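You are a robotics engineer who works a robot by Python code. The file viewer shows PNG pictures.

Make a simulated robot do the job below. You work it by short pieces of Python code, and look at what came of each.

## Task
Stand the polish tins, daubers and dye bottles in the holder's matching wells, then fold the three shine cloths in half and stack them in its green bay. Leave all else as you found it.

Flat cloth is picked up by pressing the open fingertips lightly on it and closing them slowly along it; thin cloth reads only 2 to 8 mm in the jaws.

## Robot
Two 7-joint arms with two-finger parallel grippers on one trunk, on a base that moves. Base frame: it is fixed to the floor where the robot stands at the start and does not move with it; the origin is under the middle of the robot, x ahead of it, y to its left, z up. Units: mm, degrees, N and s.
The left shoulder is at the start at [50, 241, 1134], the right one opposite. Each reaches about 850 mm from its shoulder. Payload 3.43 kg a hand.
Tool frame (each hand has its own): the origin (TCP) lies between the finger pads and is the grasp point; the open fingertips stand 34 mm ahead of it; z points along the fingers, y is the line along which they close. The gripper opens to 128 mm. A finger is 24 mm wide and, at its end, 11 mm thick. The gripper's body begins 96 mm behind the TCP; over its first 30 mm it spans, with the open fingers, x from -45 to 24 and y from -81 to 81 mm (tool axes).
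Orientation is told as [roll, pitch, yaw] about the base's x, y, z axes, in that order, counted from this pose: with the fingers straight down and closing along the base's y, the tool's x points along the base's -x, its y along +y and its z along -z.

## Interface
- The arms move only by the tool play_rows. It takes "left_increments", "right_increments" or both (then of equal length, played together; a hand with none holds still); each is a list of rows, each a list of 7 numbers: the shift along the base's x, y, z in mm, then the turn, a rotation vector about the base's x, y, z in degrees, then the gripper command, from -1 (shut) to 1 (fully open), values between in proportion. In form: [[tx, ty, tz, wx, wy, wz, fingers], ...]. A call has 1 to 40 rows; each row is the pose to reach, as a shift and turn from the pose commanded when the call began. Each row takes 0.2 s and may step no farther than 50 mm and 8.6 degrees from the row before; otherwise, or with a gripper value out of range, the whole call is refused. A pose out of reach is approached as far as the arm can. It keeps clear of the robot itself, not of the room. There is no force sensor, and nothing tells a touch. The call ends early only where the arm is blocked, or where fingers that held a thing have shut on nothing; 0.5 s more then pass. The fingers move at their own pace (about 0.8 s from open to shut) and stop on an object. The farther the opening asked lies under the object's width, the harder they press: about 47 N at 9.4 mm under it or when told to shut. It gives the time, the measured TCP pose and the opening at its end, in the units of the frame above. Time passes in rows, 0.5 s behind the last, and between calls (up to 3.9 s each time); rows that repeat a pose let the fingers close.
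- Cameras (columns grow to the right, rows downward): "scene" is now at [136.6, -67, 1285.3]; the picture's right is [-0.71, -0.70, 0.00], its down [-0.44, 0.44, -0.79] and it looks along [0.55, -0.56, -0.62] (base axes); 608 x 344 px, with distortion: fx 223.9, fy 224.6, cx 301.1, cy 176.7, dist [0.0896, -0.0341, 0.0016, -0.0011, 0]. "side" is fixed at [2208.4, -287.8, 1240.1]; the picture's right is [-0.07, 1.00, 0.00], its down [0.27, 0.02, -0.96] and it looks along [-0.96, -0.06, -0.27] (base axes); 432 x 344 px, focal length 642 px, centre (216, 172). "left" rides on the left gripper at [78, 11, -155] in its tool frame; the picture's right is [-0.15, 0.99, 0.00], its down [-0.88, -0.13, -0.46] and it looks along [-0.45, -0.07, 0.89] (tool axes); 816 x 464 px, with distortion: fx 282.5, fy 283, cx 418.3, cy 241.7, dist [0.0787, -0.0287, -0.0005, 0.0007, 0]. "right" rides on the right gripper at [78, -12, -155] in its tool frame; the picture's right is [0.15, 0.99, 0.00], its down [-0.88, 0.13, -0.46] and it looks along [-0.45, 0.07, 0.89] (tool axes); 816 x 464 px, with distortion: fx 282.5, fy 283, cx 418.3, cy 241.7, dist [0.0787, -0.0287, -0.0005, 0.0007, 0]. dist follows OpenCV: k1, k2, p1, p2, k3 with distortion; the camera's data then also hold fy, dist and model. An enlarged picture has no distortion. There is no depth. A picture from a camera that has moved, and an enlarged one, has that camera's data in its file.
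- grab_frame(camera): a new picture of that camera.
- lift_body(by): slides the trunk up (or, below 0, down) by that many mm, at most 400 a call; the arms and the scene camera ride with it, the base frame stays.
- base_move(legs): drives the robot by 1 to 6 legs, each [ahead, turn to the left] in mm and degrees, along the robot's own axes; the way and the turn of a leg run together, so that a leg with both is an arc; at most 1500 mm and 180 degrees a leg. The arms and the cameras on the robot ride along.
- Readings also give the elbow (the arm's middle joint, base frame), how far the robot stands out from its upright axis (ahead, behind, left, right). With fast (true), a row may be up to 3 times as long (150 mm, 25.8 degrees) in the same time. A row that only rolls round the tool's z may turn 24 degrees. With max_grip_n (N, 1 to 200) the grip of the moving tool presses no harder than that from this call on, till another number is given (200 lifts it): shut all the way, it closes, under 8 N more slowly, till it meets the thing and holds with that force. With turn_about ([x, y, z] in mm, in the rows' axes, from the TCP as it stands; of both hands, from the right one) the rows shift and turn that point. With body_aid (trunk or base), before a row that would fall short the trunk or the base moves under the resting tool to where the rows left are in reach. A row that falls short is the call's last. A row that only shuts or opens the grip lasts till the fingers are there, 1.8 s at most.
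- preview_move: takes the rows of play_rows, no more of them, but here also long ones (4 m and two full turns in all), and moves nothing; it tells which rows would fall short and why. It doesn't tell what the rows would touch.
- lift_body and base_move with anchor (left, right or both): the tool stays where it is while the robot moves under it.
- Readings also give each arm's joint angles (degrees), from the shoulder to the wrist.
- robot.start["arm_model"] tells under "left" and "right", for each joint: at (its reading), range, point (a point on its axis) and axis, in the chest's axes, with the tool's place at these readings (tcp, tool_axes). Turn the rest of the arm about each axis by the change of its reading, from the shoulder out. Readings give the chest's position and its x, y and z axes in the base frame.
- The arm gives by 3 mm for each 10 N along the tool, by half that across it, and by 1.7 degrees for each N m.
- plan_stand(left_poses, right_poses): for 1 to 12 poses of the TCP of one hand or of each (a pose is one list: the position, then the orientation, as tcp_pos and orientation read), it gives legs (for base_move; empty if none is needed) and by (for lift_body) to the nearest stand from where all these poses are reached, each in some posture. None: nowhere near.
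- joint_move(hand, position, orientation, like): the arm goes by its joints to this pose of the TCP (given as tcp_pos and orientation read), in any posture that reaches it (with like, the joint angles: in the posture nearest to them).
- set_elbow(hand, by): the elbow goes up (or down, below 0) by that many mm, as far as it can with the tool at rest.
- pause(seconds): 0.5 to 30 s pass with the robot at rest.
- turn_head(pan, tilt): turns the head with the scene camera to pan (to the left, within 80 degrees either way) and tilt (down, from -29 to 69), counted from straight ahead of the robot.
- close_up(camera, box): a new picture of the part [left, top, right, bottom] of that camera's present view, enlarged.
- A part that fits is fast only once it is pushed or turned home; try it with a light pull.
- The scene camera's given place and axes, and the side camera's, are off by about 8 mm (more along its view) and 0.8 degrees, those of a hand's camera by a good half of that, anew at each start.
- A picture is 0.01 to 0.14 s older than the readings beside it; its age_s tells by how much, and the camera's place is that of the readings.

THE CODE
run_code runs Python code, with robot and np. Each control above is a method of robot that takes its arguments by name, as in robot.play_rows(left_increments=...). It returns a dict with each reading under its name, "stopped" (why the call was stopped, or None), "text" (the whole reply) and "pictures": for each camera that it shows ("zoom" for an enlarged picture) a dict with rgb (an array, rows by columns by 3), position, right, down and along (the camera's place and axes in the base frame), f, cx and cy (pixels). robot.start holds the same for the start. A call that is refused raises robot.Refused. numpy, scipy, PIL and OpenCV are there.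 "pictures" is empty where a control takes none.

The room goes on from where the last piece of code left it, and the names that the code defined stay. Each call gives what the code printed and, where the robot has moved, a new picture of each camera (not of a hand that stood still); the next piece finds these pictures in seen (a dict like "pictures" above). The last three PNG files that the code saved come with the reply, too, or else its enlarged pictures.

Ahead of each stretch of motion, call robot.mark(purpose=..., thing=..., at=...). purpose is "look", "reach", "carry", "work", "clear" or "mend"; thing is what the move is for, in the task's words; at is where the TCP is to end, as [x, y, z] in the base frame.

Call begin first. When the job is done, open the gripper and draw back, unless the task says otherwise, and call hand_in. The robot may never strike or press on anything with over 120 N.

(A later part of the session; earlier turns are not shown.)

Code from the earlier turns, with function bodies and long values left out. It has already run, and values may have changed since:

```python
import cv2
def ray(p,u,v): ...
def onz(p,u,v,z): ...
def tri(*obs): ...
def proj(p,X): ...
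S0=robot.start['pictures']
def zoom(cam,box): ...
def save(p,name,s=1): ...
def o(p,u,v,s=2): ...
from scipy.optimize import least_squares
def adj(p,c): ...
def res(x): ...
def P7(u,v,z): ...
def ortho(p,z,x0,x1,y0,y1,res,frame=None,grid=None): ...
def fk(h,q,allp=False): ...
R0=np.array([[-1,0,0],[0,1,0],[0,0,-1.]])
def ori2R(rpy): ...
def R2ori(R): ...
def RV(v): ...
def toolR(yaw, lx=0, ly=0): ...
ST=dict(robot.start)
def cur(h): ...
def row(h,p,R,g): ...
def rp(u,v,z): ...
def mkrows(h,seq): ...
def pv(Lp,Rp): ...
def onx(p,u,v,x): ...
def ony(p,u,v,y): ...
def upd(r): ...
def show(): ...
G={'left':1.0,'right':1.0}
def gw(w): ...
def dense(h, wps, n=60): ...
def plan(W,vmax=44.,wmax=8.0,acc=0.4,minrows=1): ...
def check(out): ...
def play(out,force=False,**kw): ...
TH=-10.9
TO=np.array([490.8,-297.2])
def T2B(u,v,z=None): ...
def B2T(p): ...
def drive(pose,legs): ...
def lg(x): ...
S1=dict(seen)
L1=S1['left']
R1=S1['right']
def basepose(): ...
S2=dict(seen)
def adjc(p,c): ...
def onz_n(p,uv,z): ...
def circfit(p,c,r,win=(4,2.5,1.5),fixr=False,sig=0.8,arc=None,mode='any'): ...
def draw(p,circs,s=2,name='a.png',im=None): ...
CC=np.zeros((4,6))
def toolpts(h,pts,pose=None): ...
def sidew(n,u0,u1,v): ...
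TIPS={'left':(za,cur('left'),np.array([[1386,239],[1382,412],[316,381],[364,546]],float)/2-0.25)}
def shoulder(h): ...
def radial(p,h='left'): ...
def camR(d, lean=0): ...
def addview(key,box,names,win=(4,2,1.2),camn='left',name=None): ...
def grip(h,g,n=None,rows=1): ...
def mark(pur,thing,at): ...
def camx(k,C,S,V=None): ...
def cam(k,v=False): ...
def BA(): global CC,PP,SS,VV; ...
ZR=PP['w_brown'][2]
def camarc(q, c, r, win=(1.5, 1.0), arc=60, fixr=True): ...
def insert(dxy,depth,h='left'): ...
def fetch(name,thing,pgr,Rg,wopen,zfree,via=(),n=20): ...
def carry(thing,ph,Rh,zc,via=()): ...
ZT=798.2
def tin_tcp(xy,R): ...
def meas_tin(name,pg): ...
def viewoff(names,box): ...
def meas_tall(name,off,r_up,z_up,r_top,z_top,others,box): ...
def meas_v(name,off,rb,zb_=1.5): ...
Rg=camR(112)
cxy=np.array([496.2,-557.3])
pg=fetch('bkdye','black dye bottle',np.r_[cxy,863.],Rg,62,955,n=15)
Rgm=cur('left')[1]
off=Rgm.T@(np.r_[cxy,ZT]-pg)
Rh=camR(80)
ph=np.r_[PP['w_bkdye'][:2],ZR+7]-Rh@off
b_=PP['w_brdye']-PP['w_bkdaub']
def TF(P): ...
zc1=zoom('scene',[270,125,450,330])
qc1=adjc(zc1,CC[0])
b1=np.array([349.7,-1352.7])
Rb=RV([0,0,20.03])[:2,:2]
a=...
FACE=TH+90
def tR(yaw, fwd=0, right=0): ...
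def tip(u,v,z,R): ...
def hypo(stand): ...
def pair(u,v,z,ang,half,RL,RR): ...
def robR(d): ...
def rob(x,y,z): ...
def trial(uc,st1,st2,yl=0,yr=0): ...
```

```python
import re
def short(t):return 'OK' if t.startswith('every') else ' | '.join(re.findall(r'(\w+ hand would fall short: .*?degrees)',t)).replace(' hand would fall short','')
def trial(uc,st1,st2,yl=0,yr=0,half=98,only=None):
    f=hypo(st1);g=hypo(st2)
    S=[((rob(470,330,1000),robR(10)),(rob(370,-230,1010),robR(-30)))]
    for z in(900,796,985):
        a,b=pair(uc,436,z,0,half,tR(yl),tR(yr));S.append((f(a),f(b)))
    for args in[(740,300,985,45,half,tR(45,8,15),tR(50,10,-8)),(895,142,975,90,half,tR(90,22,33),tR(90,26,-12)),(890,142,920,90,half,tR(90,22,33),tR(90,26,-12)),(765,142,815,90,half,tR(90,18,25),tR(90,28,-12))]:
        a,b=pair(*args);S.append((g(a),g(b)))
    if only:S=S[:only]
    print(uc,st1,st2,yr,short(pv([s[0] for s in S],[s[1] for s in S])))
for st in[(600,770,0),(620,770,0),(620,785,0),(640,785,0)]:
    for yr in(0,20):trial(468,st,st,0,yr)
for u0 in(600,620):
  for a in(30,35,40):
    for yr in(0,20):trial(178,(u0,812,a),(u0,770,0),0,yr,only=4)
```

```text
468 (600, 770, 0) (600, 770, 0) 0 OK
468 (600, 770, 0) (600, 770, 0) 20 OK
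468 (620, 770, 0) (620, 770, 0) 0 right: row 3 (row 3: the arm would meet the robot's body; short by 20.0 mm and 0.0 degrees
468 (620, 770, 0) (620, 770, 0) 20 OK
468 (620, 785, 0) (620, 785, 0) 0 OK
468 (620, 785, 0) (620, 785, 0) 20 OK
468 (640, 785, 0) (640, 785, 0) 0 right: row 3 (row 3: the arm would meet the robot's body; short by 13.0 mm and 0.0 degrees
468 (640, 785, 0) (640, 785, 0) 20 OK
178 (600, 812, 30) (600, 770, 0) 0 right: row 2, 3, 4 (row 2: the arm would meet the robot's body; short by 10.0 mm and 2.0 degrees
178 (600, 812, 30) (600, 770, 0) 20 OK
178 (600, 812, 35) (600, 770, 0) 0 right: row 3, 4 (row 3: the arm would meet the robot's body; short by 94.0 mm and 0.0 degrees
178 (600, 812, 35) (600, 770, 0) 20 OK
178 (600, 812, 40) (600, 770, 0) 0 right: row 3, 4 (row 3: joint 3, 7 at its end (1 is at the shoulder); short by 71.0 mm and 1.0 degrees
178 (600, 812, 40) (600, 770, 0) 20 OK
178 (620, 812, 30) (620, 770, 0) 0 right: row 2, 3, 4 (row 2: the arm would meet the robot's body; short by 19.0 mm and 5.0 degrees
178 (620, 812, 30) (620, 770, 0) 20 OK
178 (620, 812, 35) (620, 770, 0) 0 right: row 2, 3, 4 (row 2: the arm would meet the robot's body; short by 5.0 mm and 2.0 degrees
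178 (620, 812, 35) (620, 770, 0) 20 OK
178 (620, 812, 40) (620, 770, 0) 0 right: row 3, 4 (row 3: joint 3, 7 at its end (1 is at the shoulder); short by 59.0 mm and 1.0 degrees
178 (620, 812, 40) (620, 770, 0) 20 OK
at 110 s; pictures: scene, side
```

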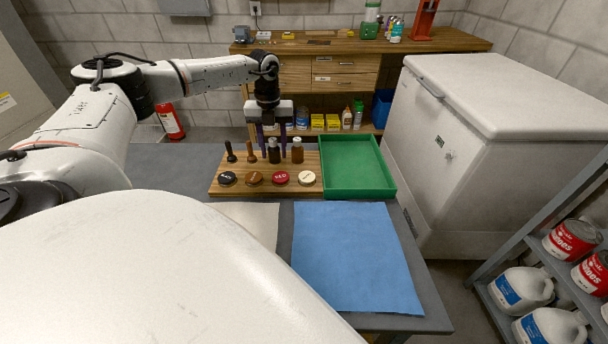

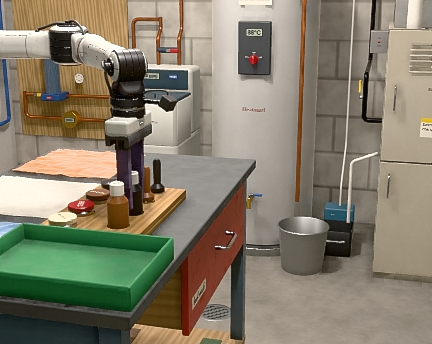

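```python
zr=zoom('right',[0,130,420,366]);save(zr,'a.png',1.6);qr=adjc(zr,CC[3])
def torob(X):
    bp=basepose();return RV([0,0,-bp[2]])@(X-np.r_[bp[:2],0])
im=cv2.resize(S1['left']['rgb'][150:400,450:816],None,fx=3.5,fy=3.5,interpolation=cv2.INTER_CUBIC);save(im,'b.png')
for uv in[(731,305),(700,303),(560,322),(540,332)]:
  for z in(770,800):
    X=onz(adjc(L1,CC[2]),*uv,z);print(uv,z,Rb@(X[:2]-b1))
for uv in[(318,317),(290,303),(245,298)]:
  for z in(770,800):
    X=onz(adjc(R1,CC[3]),*uv,z);print('R',uv,z,Rb@(X[:2]-b1))
zr2=zoom('right',[270,170,560,290]);save(zr2,'c.png',2);POSER=cur('right')
```

```text
(731, 305) 770 [  32.67 -151.96]
(731, 305) 800 [  64.78 -119.33]
(700, 303) 770 [  47.93 -102.49]
(700, 303) 800 [ 78.9  -73.54]
(560, 322) 770 [ 52.09 120.87]
(560, 322) 800 [ 82.75 133.15]
(540, 332) 770 [ 35.19 156.44]
(540, 332) 800 [ 67.11 166.07]
R (318, 317) 770 [  36.19 -161.77]
R (318, 317) 800 [  65.34 -168.65]
R (290, 303) 770 [  57.98 -112.33]
R (290, 303) 800 [  85.49 -122.92]
R (245, 298) 770 [ 53.27 -38.92]
R (245, 298) 800 [ 81.14 -55.02]
at 110 s; pictures: a.png, b.png, c.png
```

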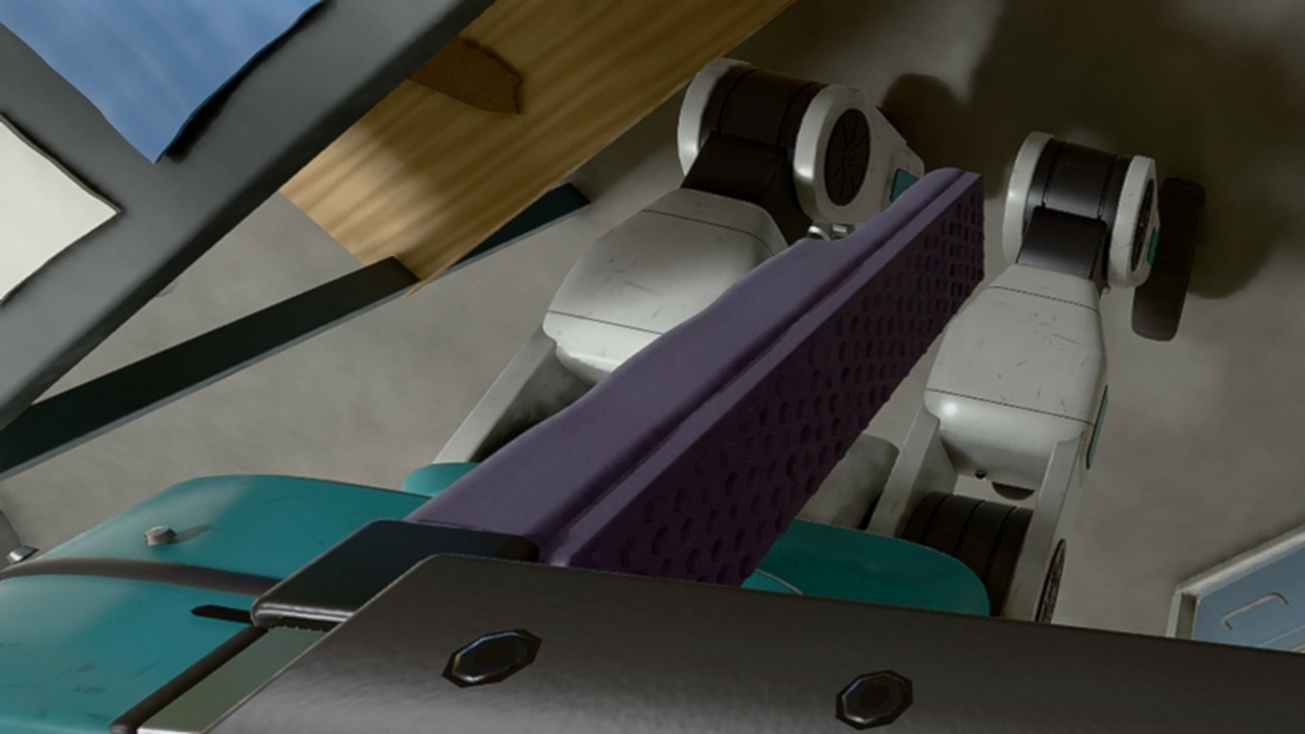

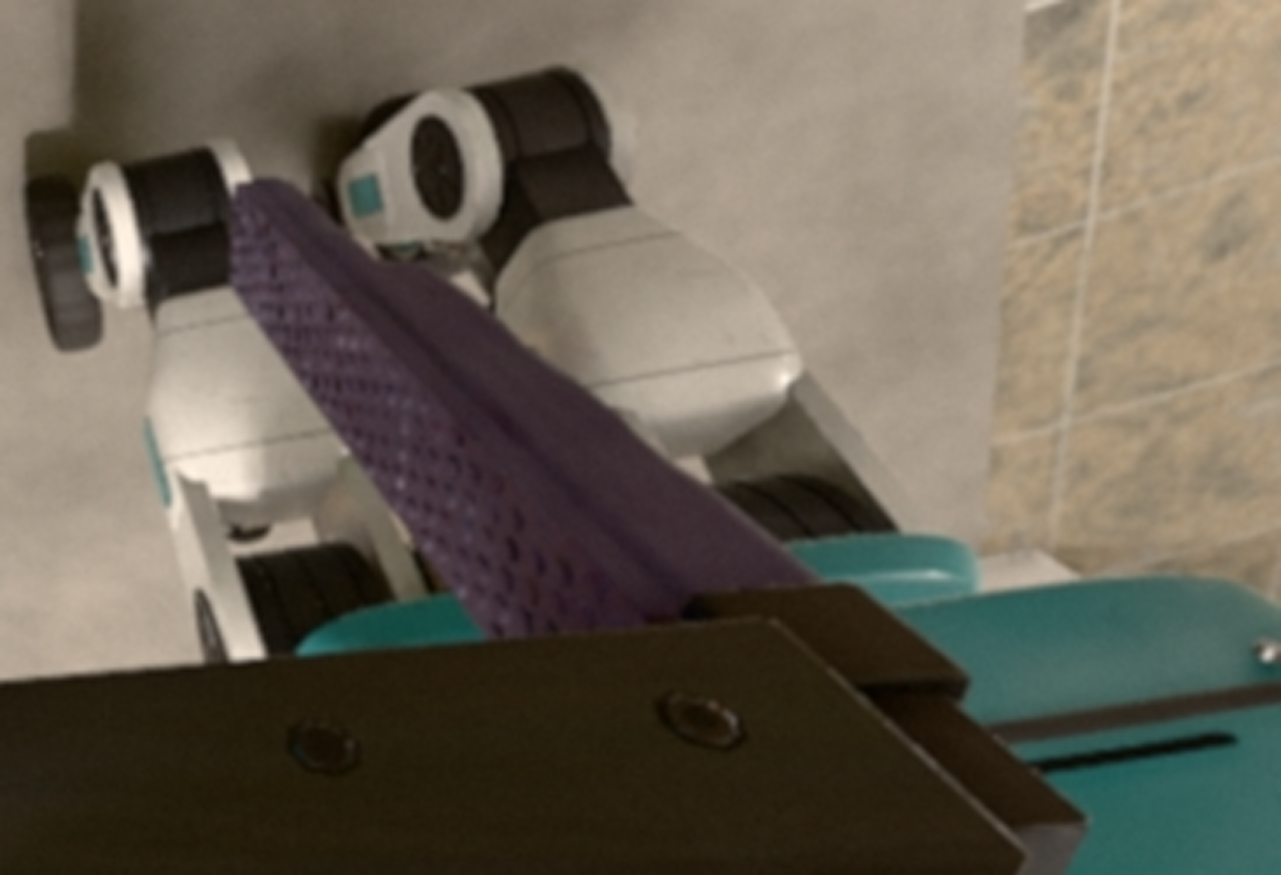

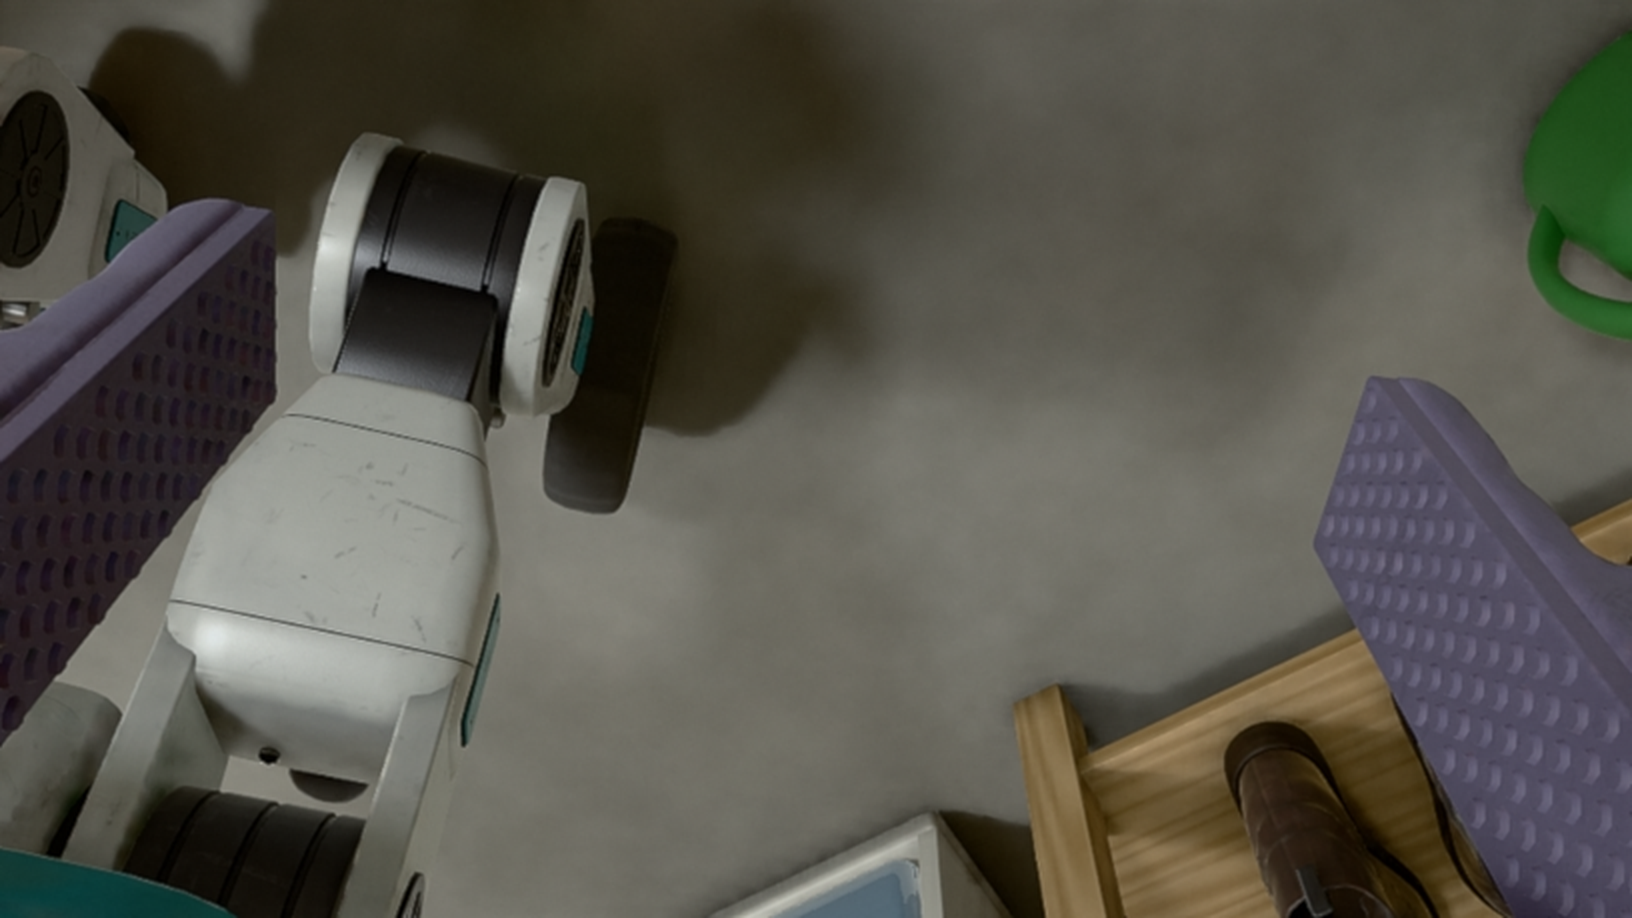

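```python
TIPS['right']=(zr2,POSER,np.array([[1370,378],[1315,544],[273,211],[275,396]],float)/2-0.25)
PPold=dict(PP);sd=BA();print(CC,PP['w_neu'],PP['brown'])
ST0=(622,778,0);f=hypo(ST0)
a,b=pair(754.5,436,925,0,98,tR(0),tR(0));a=f(a);b=f(b)
p0,Rc=cur('left');pr,Rr=cur('right')
mark('clear','black dye bottle',p0+[0,0,85])
out=plan({'left':[dict(p=p0+[0,0,95],r=20),dict(p=a[0],R=a[1],g=gw(50))],'right':[dict(p=pr,R=Rr),dict(p=b[0],R=b[1],g=gw(50))]})
print(check(out))
mark('reach','blue shine cloth',T2B(656,436,833))
play(out)
goal=np.r_[T2B(*ST0[:2]),FACE];bp=basepose()
s=least_squares(lambda x:drive(bp,[[0,x[0]],[x[1],x[2]]])[-1]-goal,[27,74,18]);legs=[[0,float(s.x[0])],[float(s.x[1]),float(s.x[2])]];print(legs,s.fun)
upd(robot.base_move(legs=legs));upd(robot.turn_head(pan=-14,tilt=48));show();bp=basepose();print(B2T(bp[:2]),bp[2]-FACE)
```

```text
rms 0.5152476932059301
[-5.01 -5.9  -0.4   0.5  -0.32 -0.34] sd left [0.38 0.36 0.7  0.07 0.07 0.08]
[[-0.12  0.87  0.6  -0.12  0.03 -0.05]
 [-0.22 -0.22 -0.34  0.01  0.05 -0.06]
 [-0.33 -0.36 -0.15  0.04 -0.01 -0.05]]
[[-3.01  9.6  -6.6  -0.08 -0.42  0.37]
 [-0.36 -0.83  3.7  -0.25 -0.18  0.06]
 [-5.01 -5.9  -0.4   0.5  -0.32 -0.34]
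 [ 2.49  0.62 12.6   0.1  -0.04 -0.45]] [1101.63 -653.5   819.54] [ 759.92 -580.11  826.76]
every row is in reach
left rows 22 err [ 0.04 -0.09  0.  ] deg 0.34 w 49.1
right rows 22 err [ 0.29 -0.18  0.  ] deg 0.15 w 51.0
[[0, 27.153329682289588], [73.26197121535319, 17.536708686241436]] [ 0.  0. -0.]
STOPPED stopped in leg 2: the robot was blocked (the scanner: something stands in the base's way); the commanded pose is now the measured one
left [1120.1, -961.0, 958.9] [0.0, 0.2, 152.0] w 49.1 q [97.6, 8.2, -85.6, 104.2, -81.3, 93.3, 6.3]
right [1293.6, -1052.6, 958.9] [0.1, 0.0, 152.2] w 51.0 q [134.8, 54.7, -127.1, 128.9, -69.7, 76.6, 153.5]
base [925.9, -1246.4, 62.2] chest [929.9, -1247.6, 1130.9] t 119.4
[610.89 850.22] -16.907909346951897
at 119 s; pictures: scene, right, left, side
```

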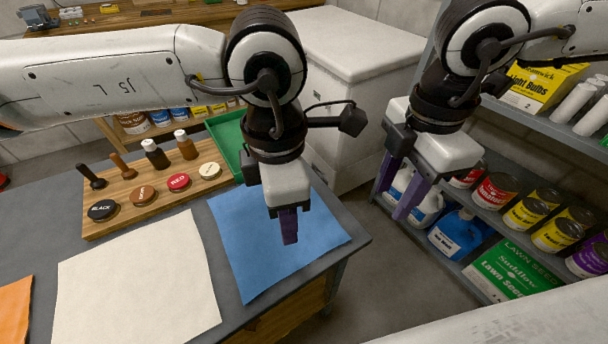

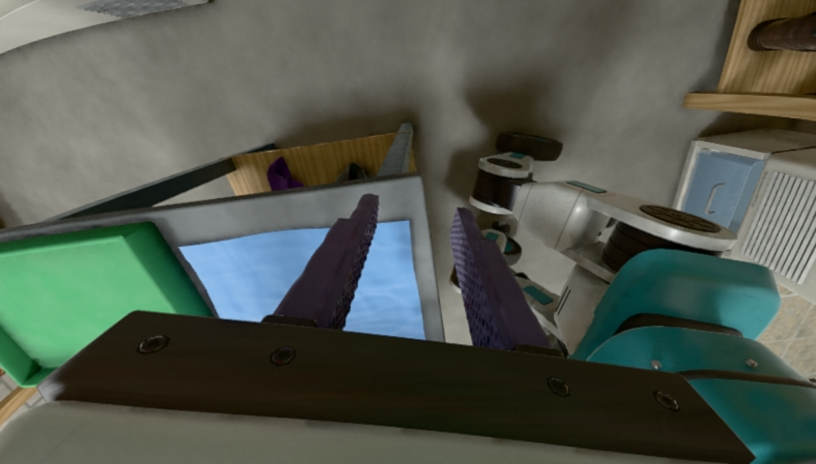

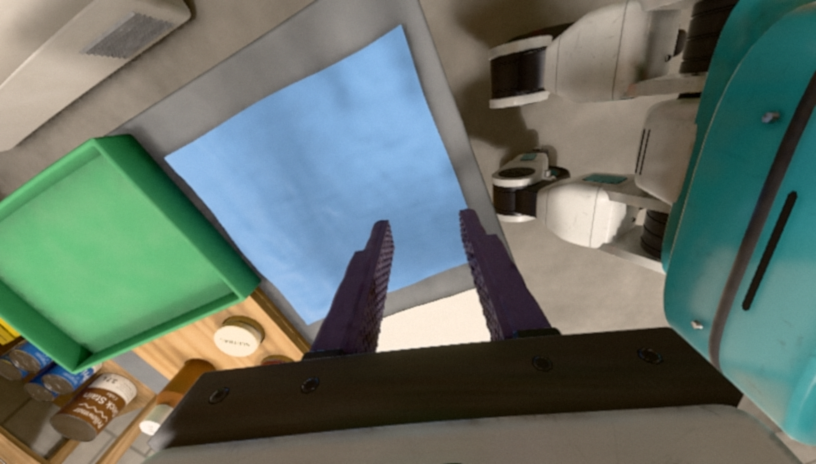

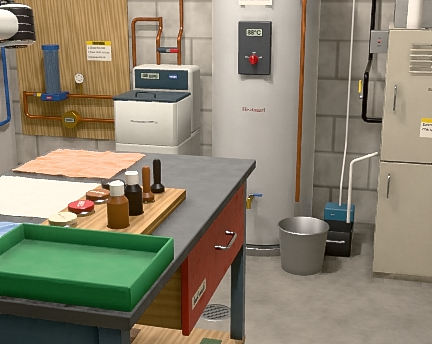

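```python
S5=dict(seen)
try:
    upd(robot.base_move(legs=[[0,16.9],[70,0]]))
except Exception as e:print(e)
show();bp=basepose();print(B2T(bp[:2]),bp[2]-FACE,ST['stands out'])
```

```text
STOPPED stopped in leg 2: the robot was blocked (the scanner: something stands in the base's way); the commanded pose is now the measured one
left [1028.7, -918.1, 958.8] [0.0, 0.2, 168.9] w 49.1 q [97.6, 8.2, -85.6, 104.2, -81.3, 93.3, 6.3]
right [1221.3, -955.3, 958.8] [0.1, 0.0, 169.0] w 51.0 q [134.8, 54.8, -127.1, 128.9, -69.8, 76.6, 153.5]
base [927.4, -1246.6, 79.4] chest [929.9, -1247.5, 1130.9] t 122.5
[610.88 850.12] -0.023396895745463553 [410.0, 280.0, 320.0, 550.0]
at 122 s; pictures: scene, right, left, side
```

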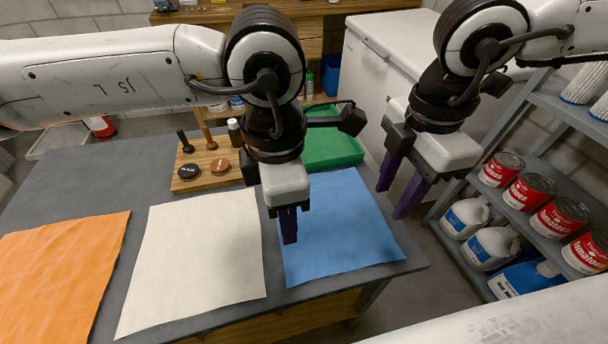

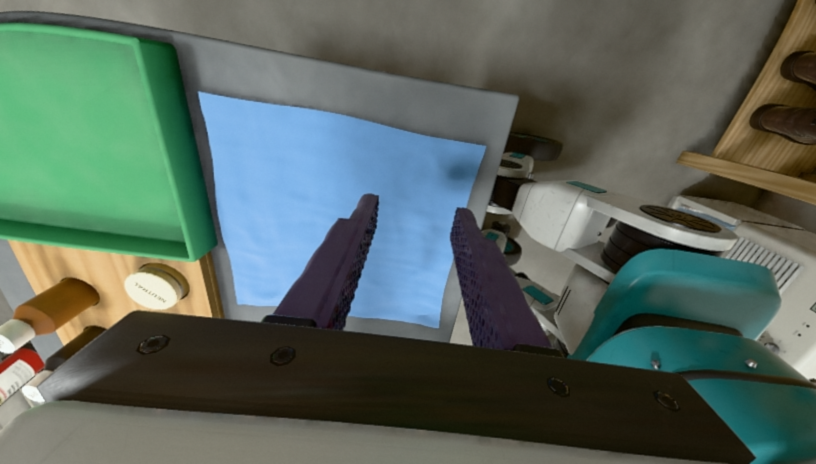

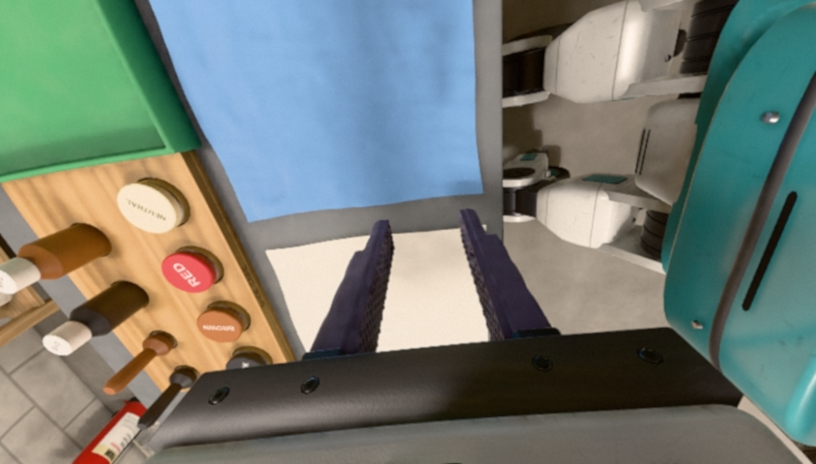

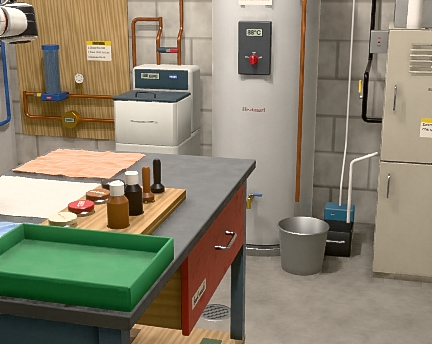

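```python
S6=dict(seen)
def pair2(u,v,z,ang,hl,hr,RL,RR):
    c,s=np.cos(np.radians(ang)),np.sin(np.radians(ang))
    return tip(u-hl*c,v+hl*s,z,RL),tip(u+hr*c,v-hr*s,z,RR)
def trial2(uc,hl,hr,LL,LR,EL,ER,yr=0,ut=885):
    S=[pair2(uc,436,z,0,hl,hr,tR(0),tR(yr)) for z in(880,797,985)]
    S+=[pair2(790,310,985,45,hl,hr,tR(45,10,18),tR(50,14,-8)),pair2(ut+5,147,975,90,hl,hr,tR(90,*LL),tR(90,*LR)),pair2(ut,147,920,90,hl,hr,tR(90,*LL),tR(90,*LR)),pair2(825,147,865,90,hl,hr,tR(90,*(0.5*(np.array(LL)+EL))),tR(90,*(0.5*(np.array(LR)+ER)))),pair2(765,147,815,90,hl,hr,tR(90,*EL),tR(90,*ER))]
    print(uc,hl,hr,LL,LR,EL,ER,short(pv([s[0] for s in S],[s[1] for s in S])))
for hl,hr in((100,95),(100,80),(100,70)):
    for LL,EL in(((26,36),(20,25)),((30,38),(25,25)),((32,32),(28,20))):
        for LR,ER in(((32,-12),(35,-12)),((38,-12),(40,-12))):
            trial2(754.5,hl,hr,LL,LR,EL,ER)
```

```text
754.5 100 95 (26, 36) (32, -12) (20, 25) (35, -12) right: row 5, 6 (row 5: joint 4 at its end (1 is at the shoulder); short by 8.0 mm and 2.0 degrees
754.5 100 95 (26, 36) (38, -12) (20, 25) (40, -12) OK
754.5 100 95 (30, 38) (32, -12) (25, 25) (35, -12) right: row 5, 6 (row 5: joint 4 at its end (1 is at the shoulder); short by 8.0 mm and 2.0 degrees
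754.5 100 95 (30, 38) (38, -12) (25, 25) (40, -12) OK
754.5 100 95 (32, 32) (32, -12) (28, 20) (35, -12) right: row 5, 6 (row 5: joint 4 at its end (1 is at the shoulder); short by 8.0 mm and 2.0 degrees
754.5 100 95 (32, 32) (38, -12) (28, 20) (40, -12) OK
754.5 100 80 (26, 36) (32, -12) (20, 25) (35, -12) OK
754.5 100 80 (26, 36) (38, -12) (20, 25) (40, -12) OK
754.5 100 80 (30, 38) (32, -12) (25, 25) (35, -12) OK
754.5 100 80 (30, 38) (38, -12) (25, 25) (40, -12) OK
754.5 100 80 (32, 32) (32, -12) (28, 20) (35, -12) OK
754.5 100 80 (32, 32) (38, -12) (28, 20) (40, -12) OK
754.5 100 70 (26, 36) (32, -12) (20, 25) (35, -12) OK
754.5 100 70 (26, 36) (38, -12) (20, 25) (40, -12) OK
754.5 100 70 (30, 38) (32, -12) (25, 25) (35, -12) OK
754.5 100 70 (30, 38) (38, -12) (25, 25) (40, -12) OK
754.5 100 70 (32, 32) (32, -12) (28, 20) (35, -12) OK
754.5 100 70 (32, 32) (38, -12) (28, 20) (40, -12) OK
at 122 s; pictures: scene, side
```

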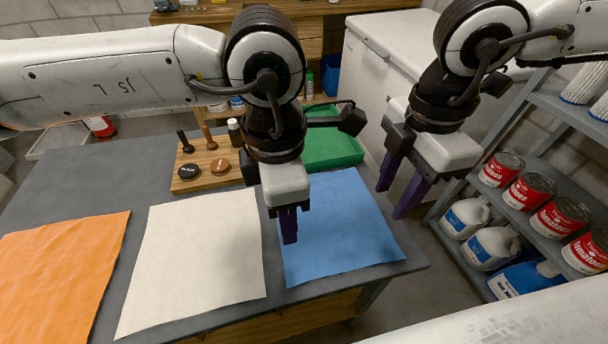

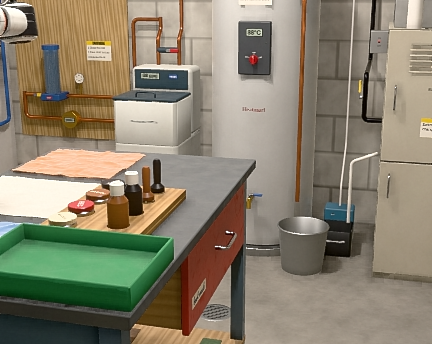

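```python
for LL,EL,LR,ER in(((22,32),(18,20),(28,-8),(32,-8)),((20,30),(15,18),(28,-6),(30,-6)),((25,28),(20,15),(28,-10),(31,-10)),((16,34),(12,22),(26,-5),(30,-5))):
    trial2(754.5,100,80,LL,LR,EL,ER)
save(ortho(adjc(S6['scene'],CC[0]),802,20,950,-620,-260,0.65,TF,50),'a.png')
save(np.vstack([ortho(adjc(S6['left'],CC[2]),802,560,950,-620,-260,0.65,TF,50),ortho(adjc(S6['right'],CC[3]),802,560,950,-620,-260,0.65,TF,50)]),'b.png')
```

```text
754.5 100 80 (22, 32) (28, -8) (18, 20) (32, -8) left: row 5, 6 (row 5: the arm would meet the robot's body; short by 25.0 mm and 6.0 degrees | right: row 5 (row 5: the arm is stretched; short by 7.0 mm and 2.0 degrees
754.5 100 80 (20, 30) (28, -6) (15, 18) (30, -6) left: row 5, 6, 7 (row 5: the arm would meet the robot's body; short by 38.0 mm and 9.0 degrees | right: row 5 (row 5: the arm is stretched; short by 6.0 mm and 1.0 degrees
754.5 100 80 (25, 28) (28, -10) (20, 15) (31, -10) left: row 5, 6, 7 (row 5: the arm would meet the robot's body; short by 32.0 mm and 7.0 degrees | right: row 5, 6 (row 5: joint 4 at its end (1 is at the shoulder); short by 9.0 mm and 2.0 degrees
754.5 100 80 (16, 34) (26, -5) (12, 22) (30, -5) left: row 5, 6, 7 (row 5: the arm would meet the robot's body; short by 36.0 mm and 8.0 degrees | right: row 5, 6 (row 5: the arm is stretched; short by 18.0 mm and 4.0 degrees
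at 122 s; pictures: scene, side, a.png, b.png
```

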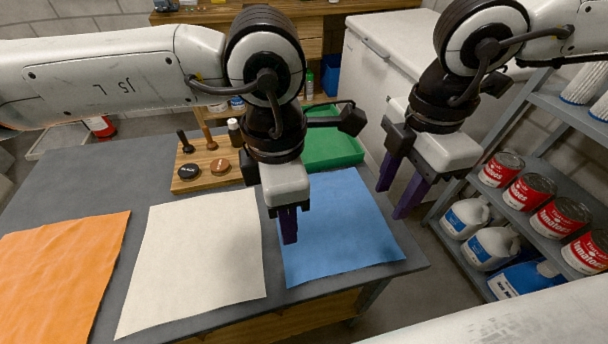

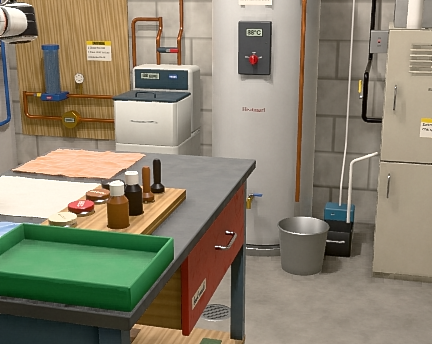

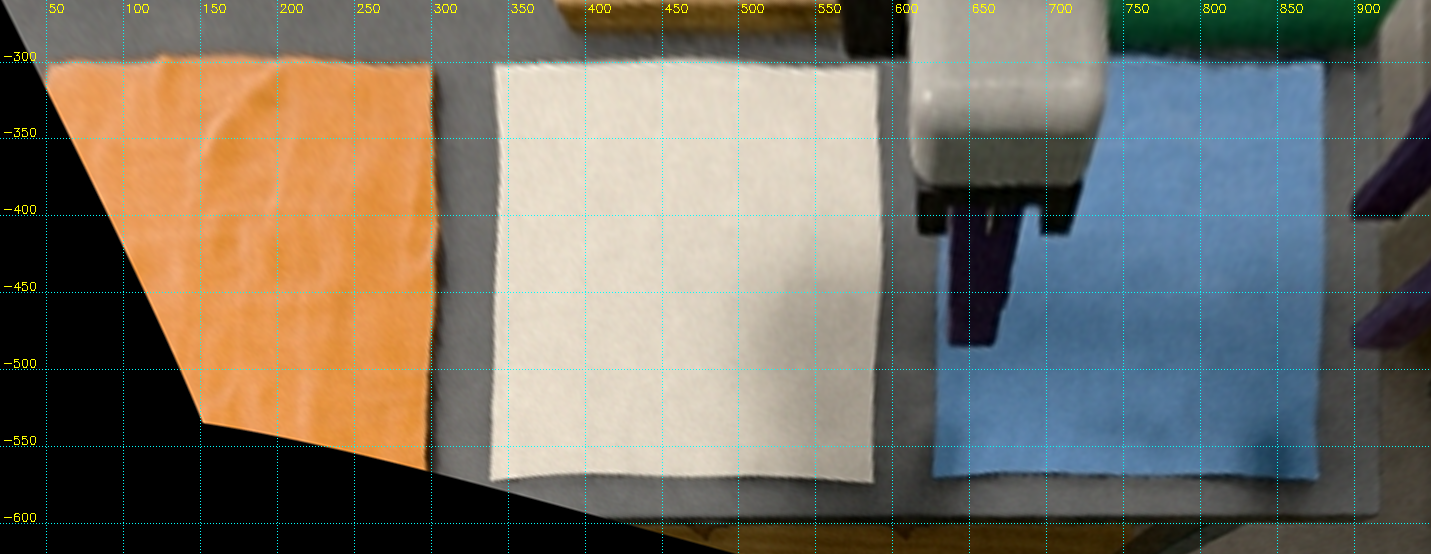

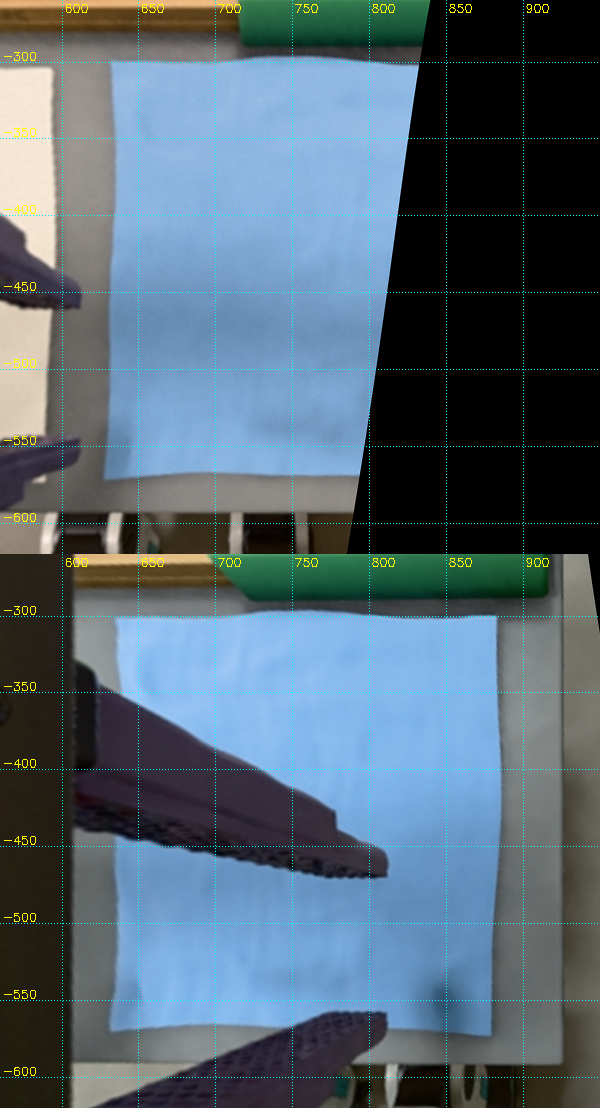

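```python
HL,HR=99,81
def both(seq,**kw):
    # seq: list of ((pL,RL),(pR,RR),opts)
    W={'left':[],'right':[]}
    for a,b,o_ in seq:
        W['left'].append(dict(p=a[0],R=a[1],**o_));W['right'].append(dict(p=b[0],R=b[1],**o_))
    return plan(W,**kw)
def tips():
    return [B2T(cur(h)[0]+34*cur(h)[1][:,2]) for h in('left','right')]
def sidezoom(P,w=200,name='b.png',s=2.5):
    u,v=proj(adjc(S0['side'],CC[1]),P)[0];hh=w*344/432
    l=np.clip(u-w/2,0,432-w);t=np.clip(v-hh/2,0,344-hh);z=zoom('side',[l,t,l+w,t+hh]);save(z,name,s);return adjc(z,CC[1])
uc,vc=756,435.5
mark('reach','blue shine cloth',T2B(uc-HL,vc,832.5))
play(both([(*pair2(uc,vc,835,0,HL,HR,tR(0),tR(0)),dict(r=30)),(*pair2(uc,vc,808,0,HL,HR,tR(0),tR(0)),dict(v=0.6)),(*pair2(uc,vc,798.5,0,HL,HR,tR(0),tR(0)),dict(v=0.15))]),max_grip_n=25)
print(tips())
save(zoom('left',[340,160,520,290]),'a.png',1.3);save(zoom('right',[330,150,510,280]),'b.png',1.3)
save(zoom('scene',[240,150,420,290]),'c.png',2)
```

```text
left rows 7 err [0.3  0.08 3.  ] deg 0.24 w 49.1
right rows 7 err [-0.05 -0.38  2.5 ] deg 0.14 w 48.5
[array([657.34, 435.31, 801.5 ]), array([837.03, 435.83, 801.  ])]
at 125 s; pictures: scene, right, left, side, a.png, b.png, c.png
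```

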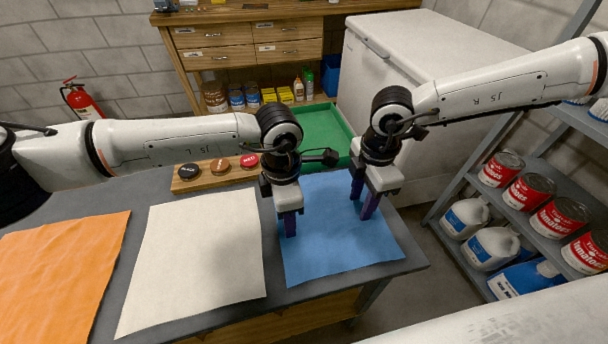

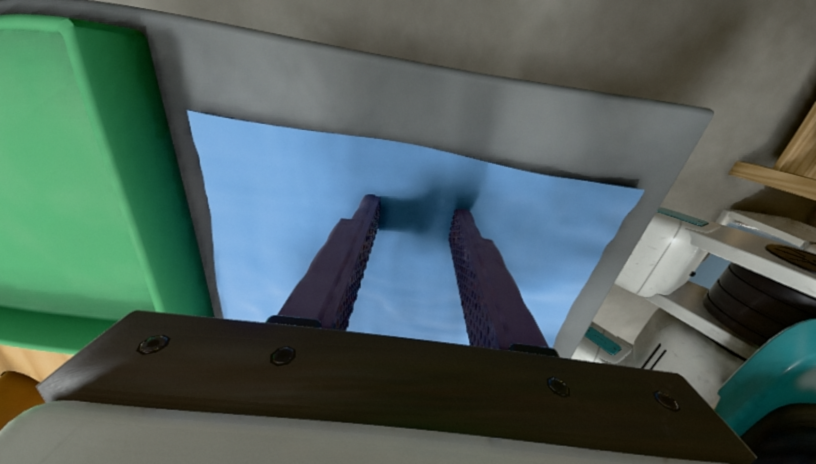

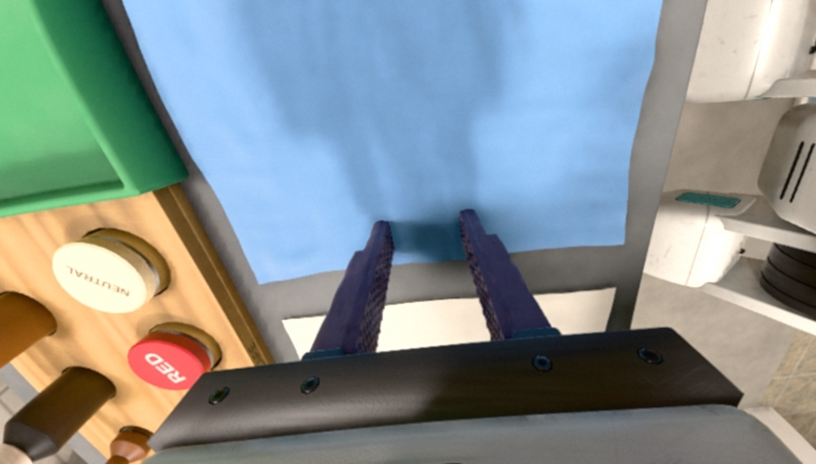

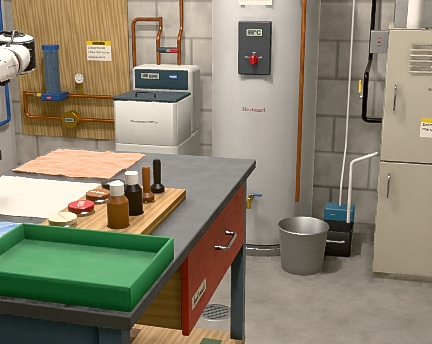

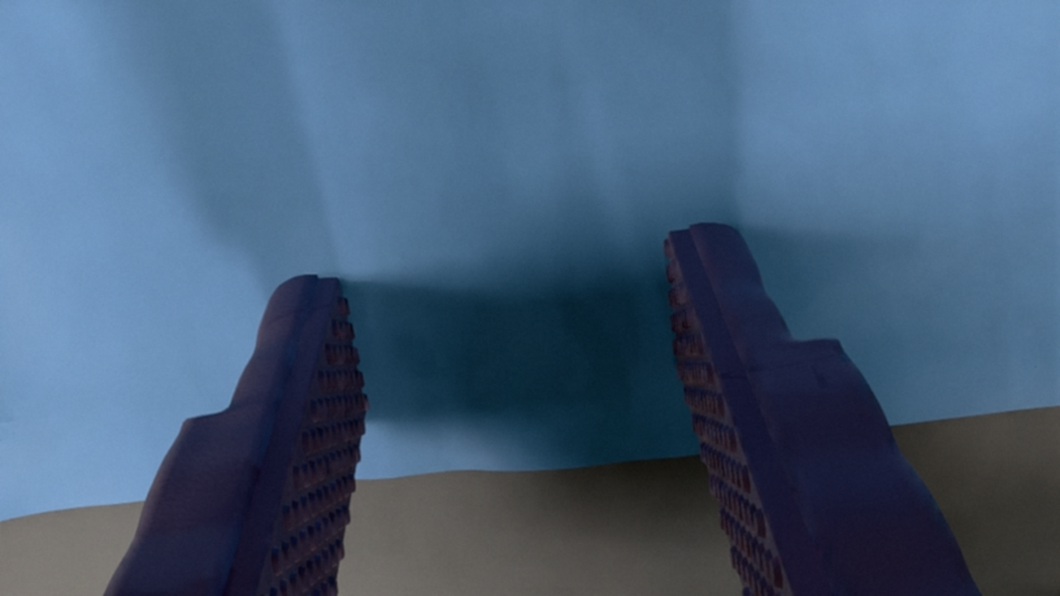

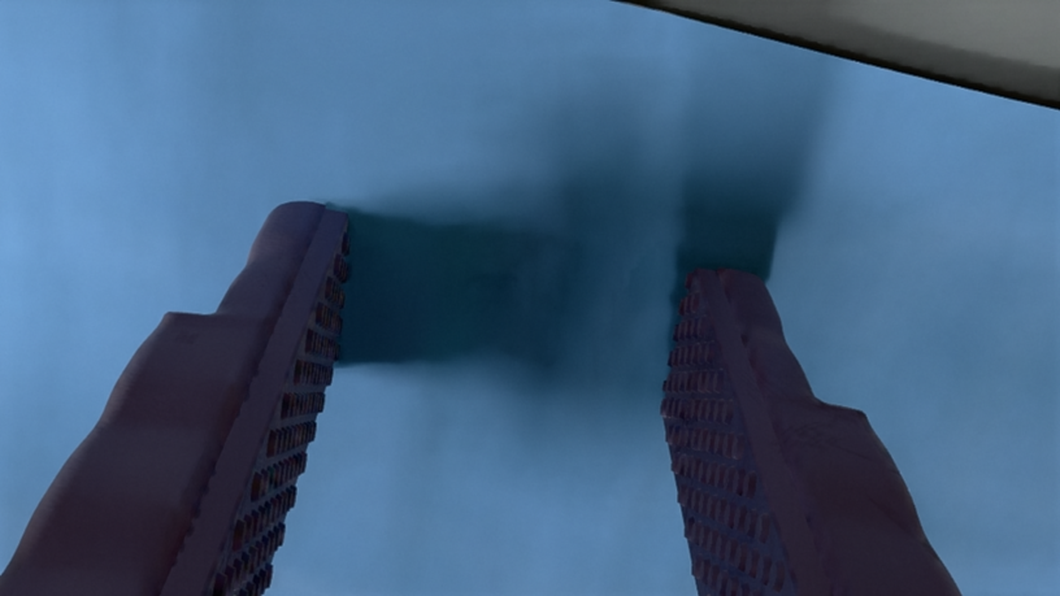

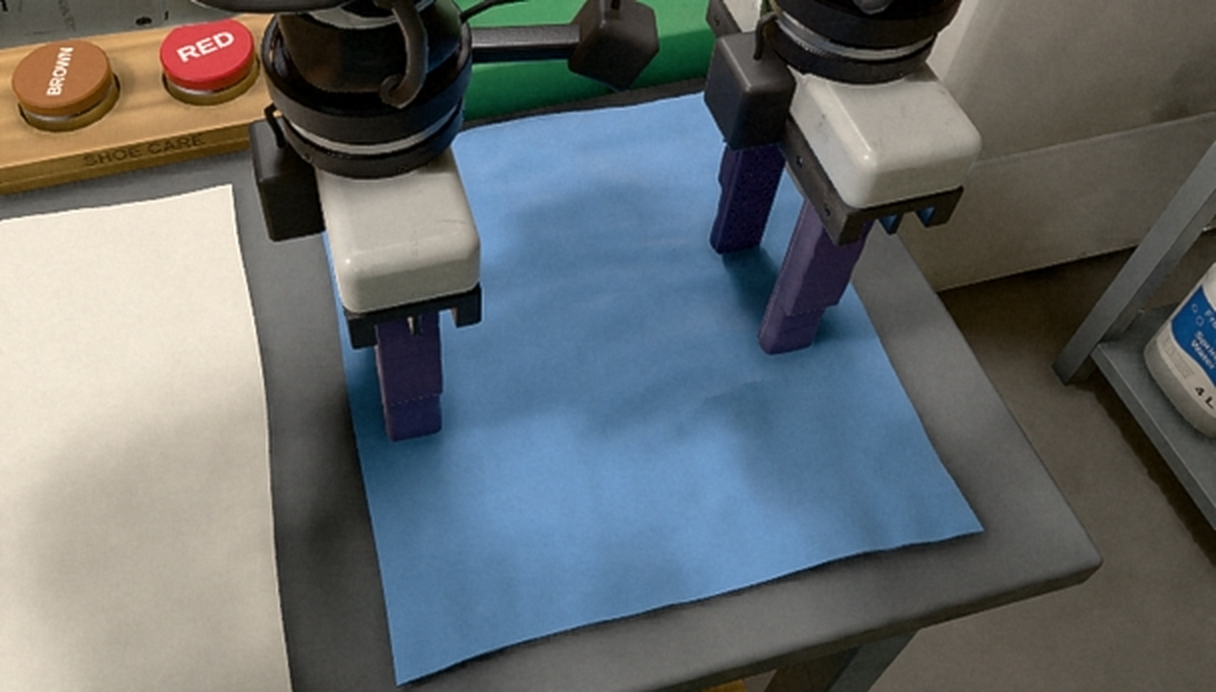

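```python
def pinch(w0=50):
    ws=list(np.arange(w0-6,12.5,-6.));rows=[[0,0,0,0,0,0,gw(w)] for w in ws]+[[0,0,0,0,0,0,-1]]
    upd(robot.play_rows(left_increments=rows,right_increments=rows,max_grip_n=25));G['left']=G['right']=-1.
    print('w',ST['left_grip_width'],ST['right_grip_width'],tips(),ST['time'])
mark('work','blue shine cloth',cur('left')[0])
pinch()
save(zoom('left',[340,160,520,290]),'a.png',1.3);save(zoom('right',[330,150,510,280]),'b.png',1.3)
save(zoom('scene',[240,150,420,290]),'c.png',2)
```

```text
STOPPED stopped in row 1 (right hand): the held thing left the tool; the commanded pose is now the measured one
w 44.2 45.1 [array([657.44, 435.01, 801.6 ]), array([836.85, 435.67, 801.1 ])] 125.8
at 126 s; pictures: scene, right, left, side, a.png, b.png, c.png
```

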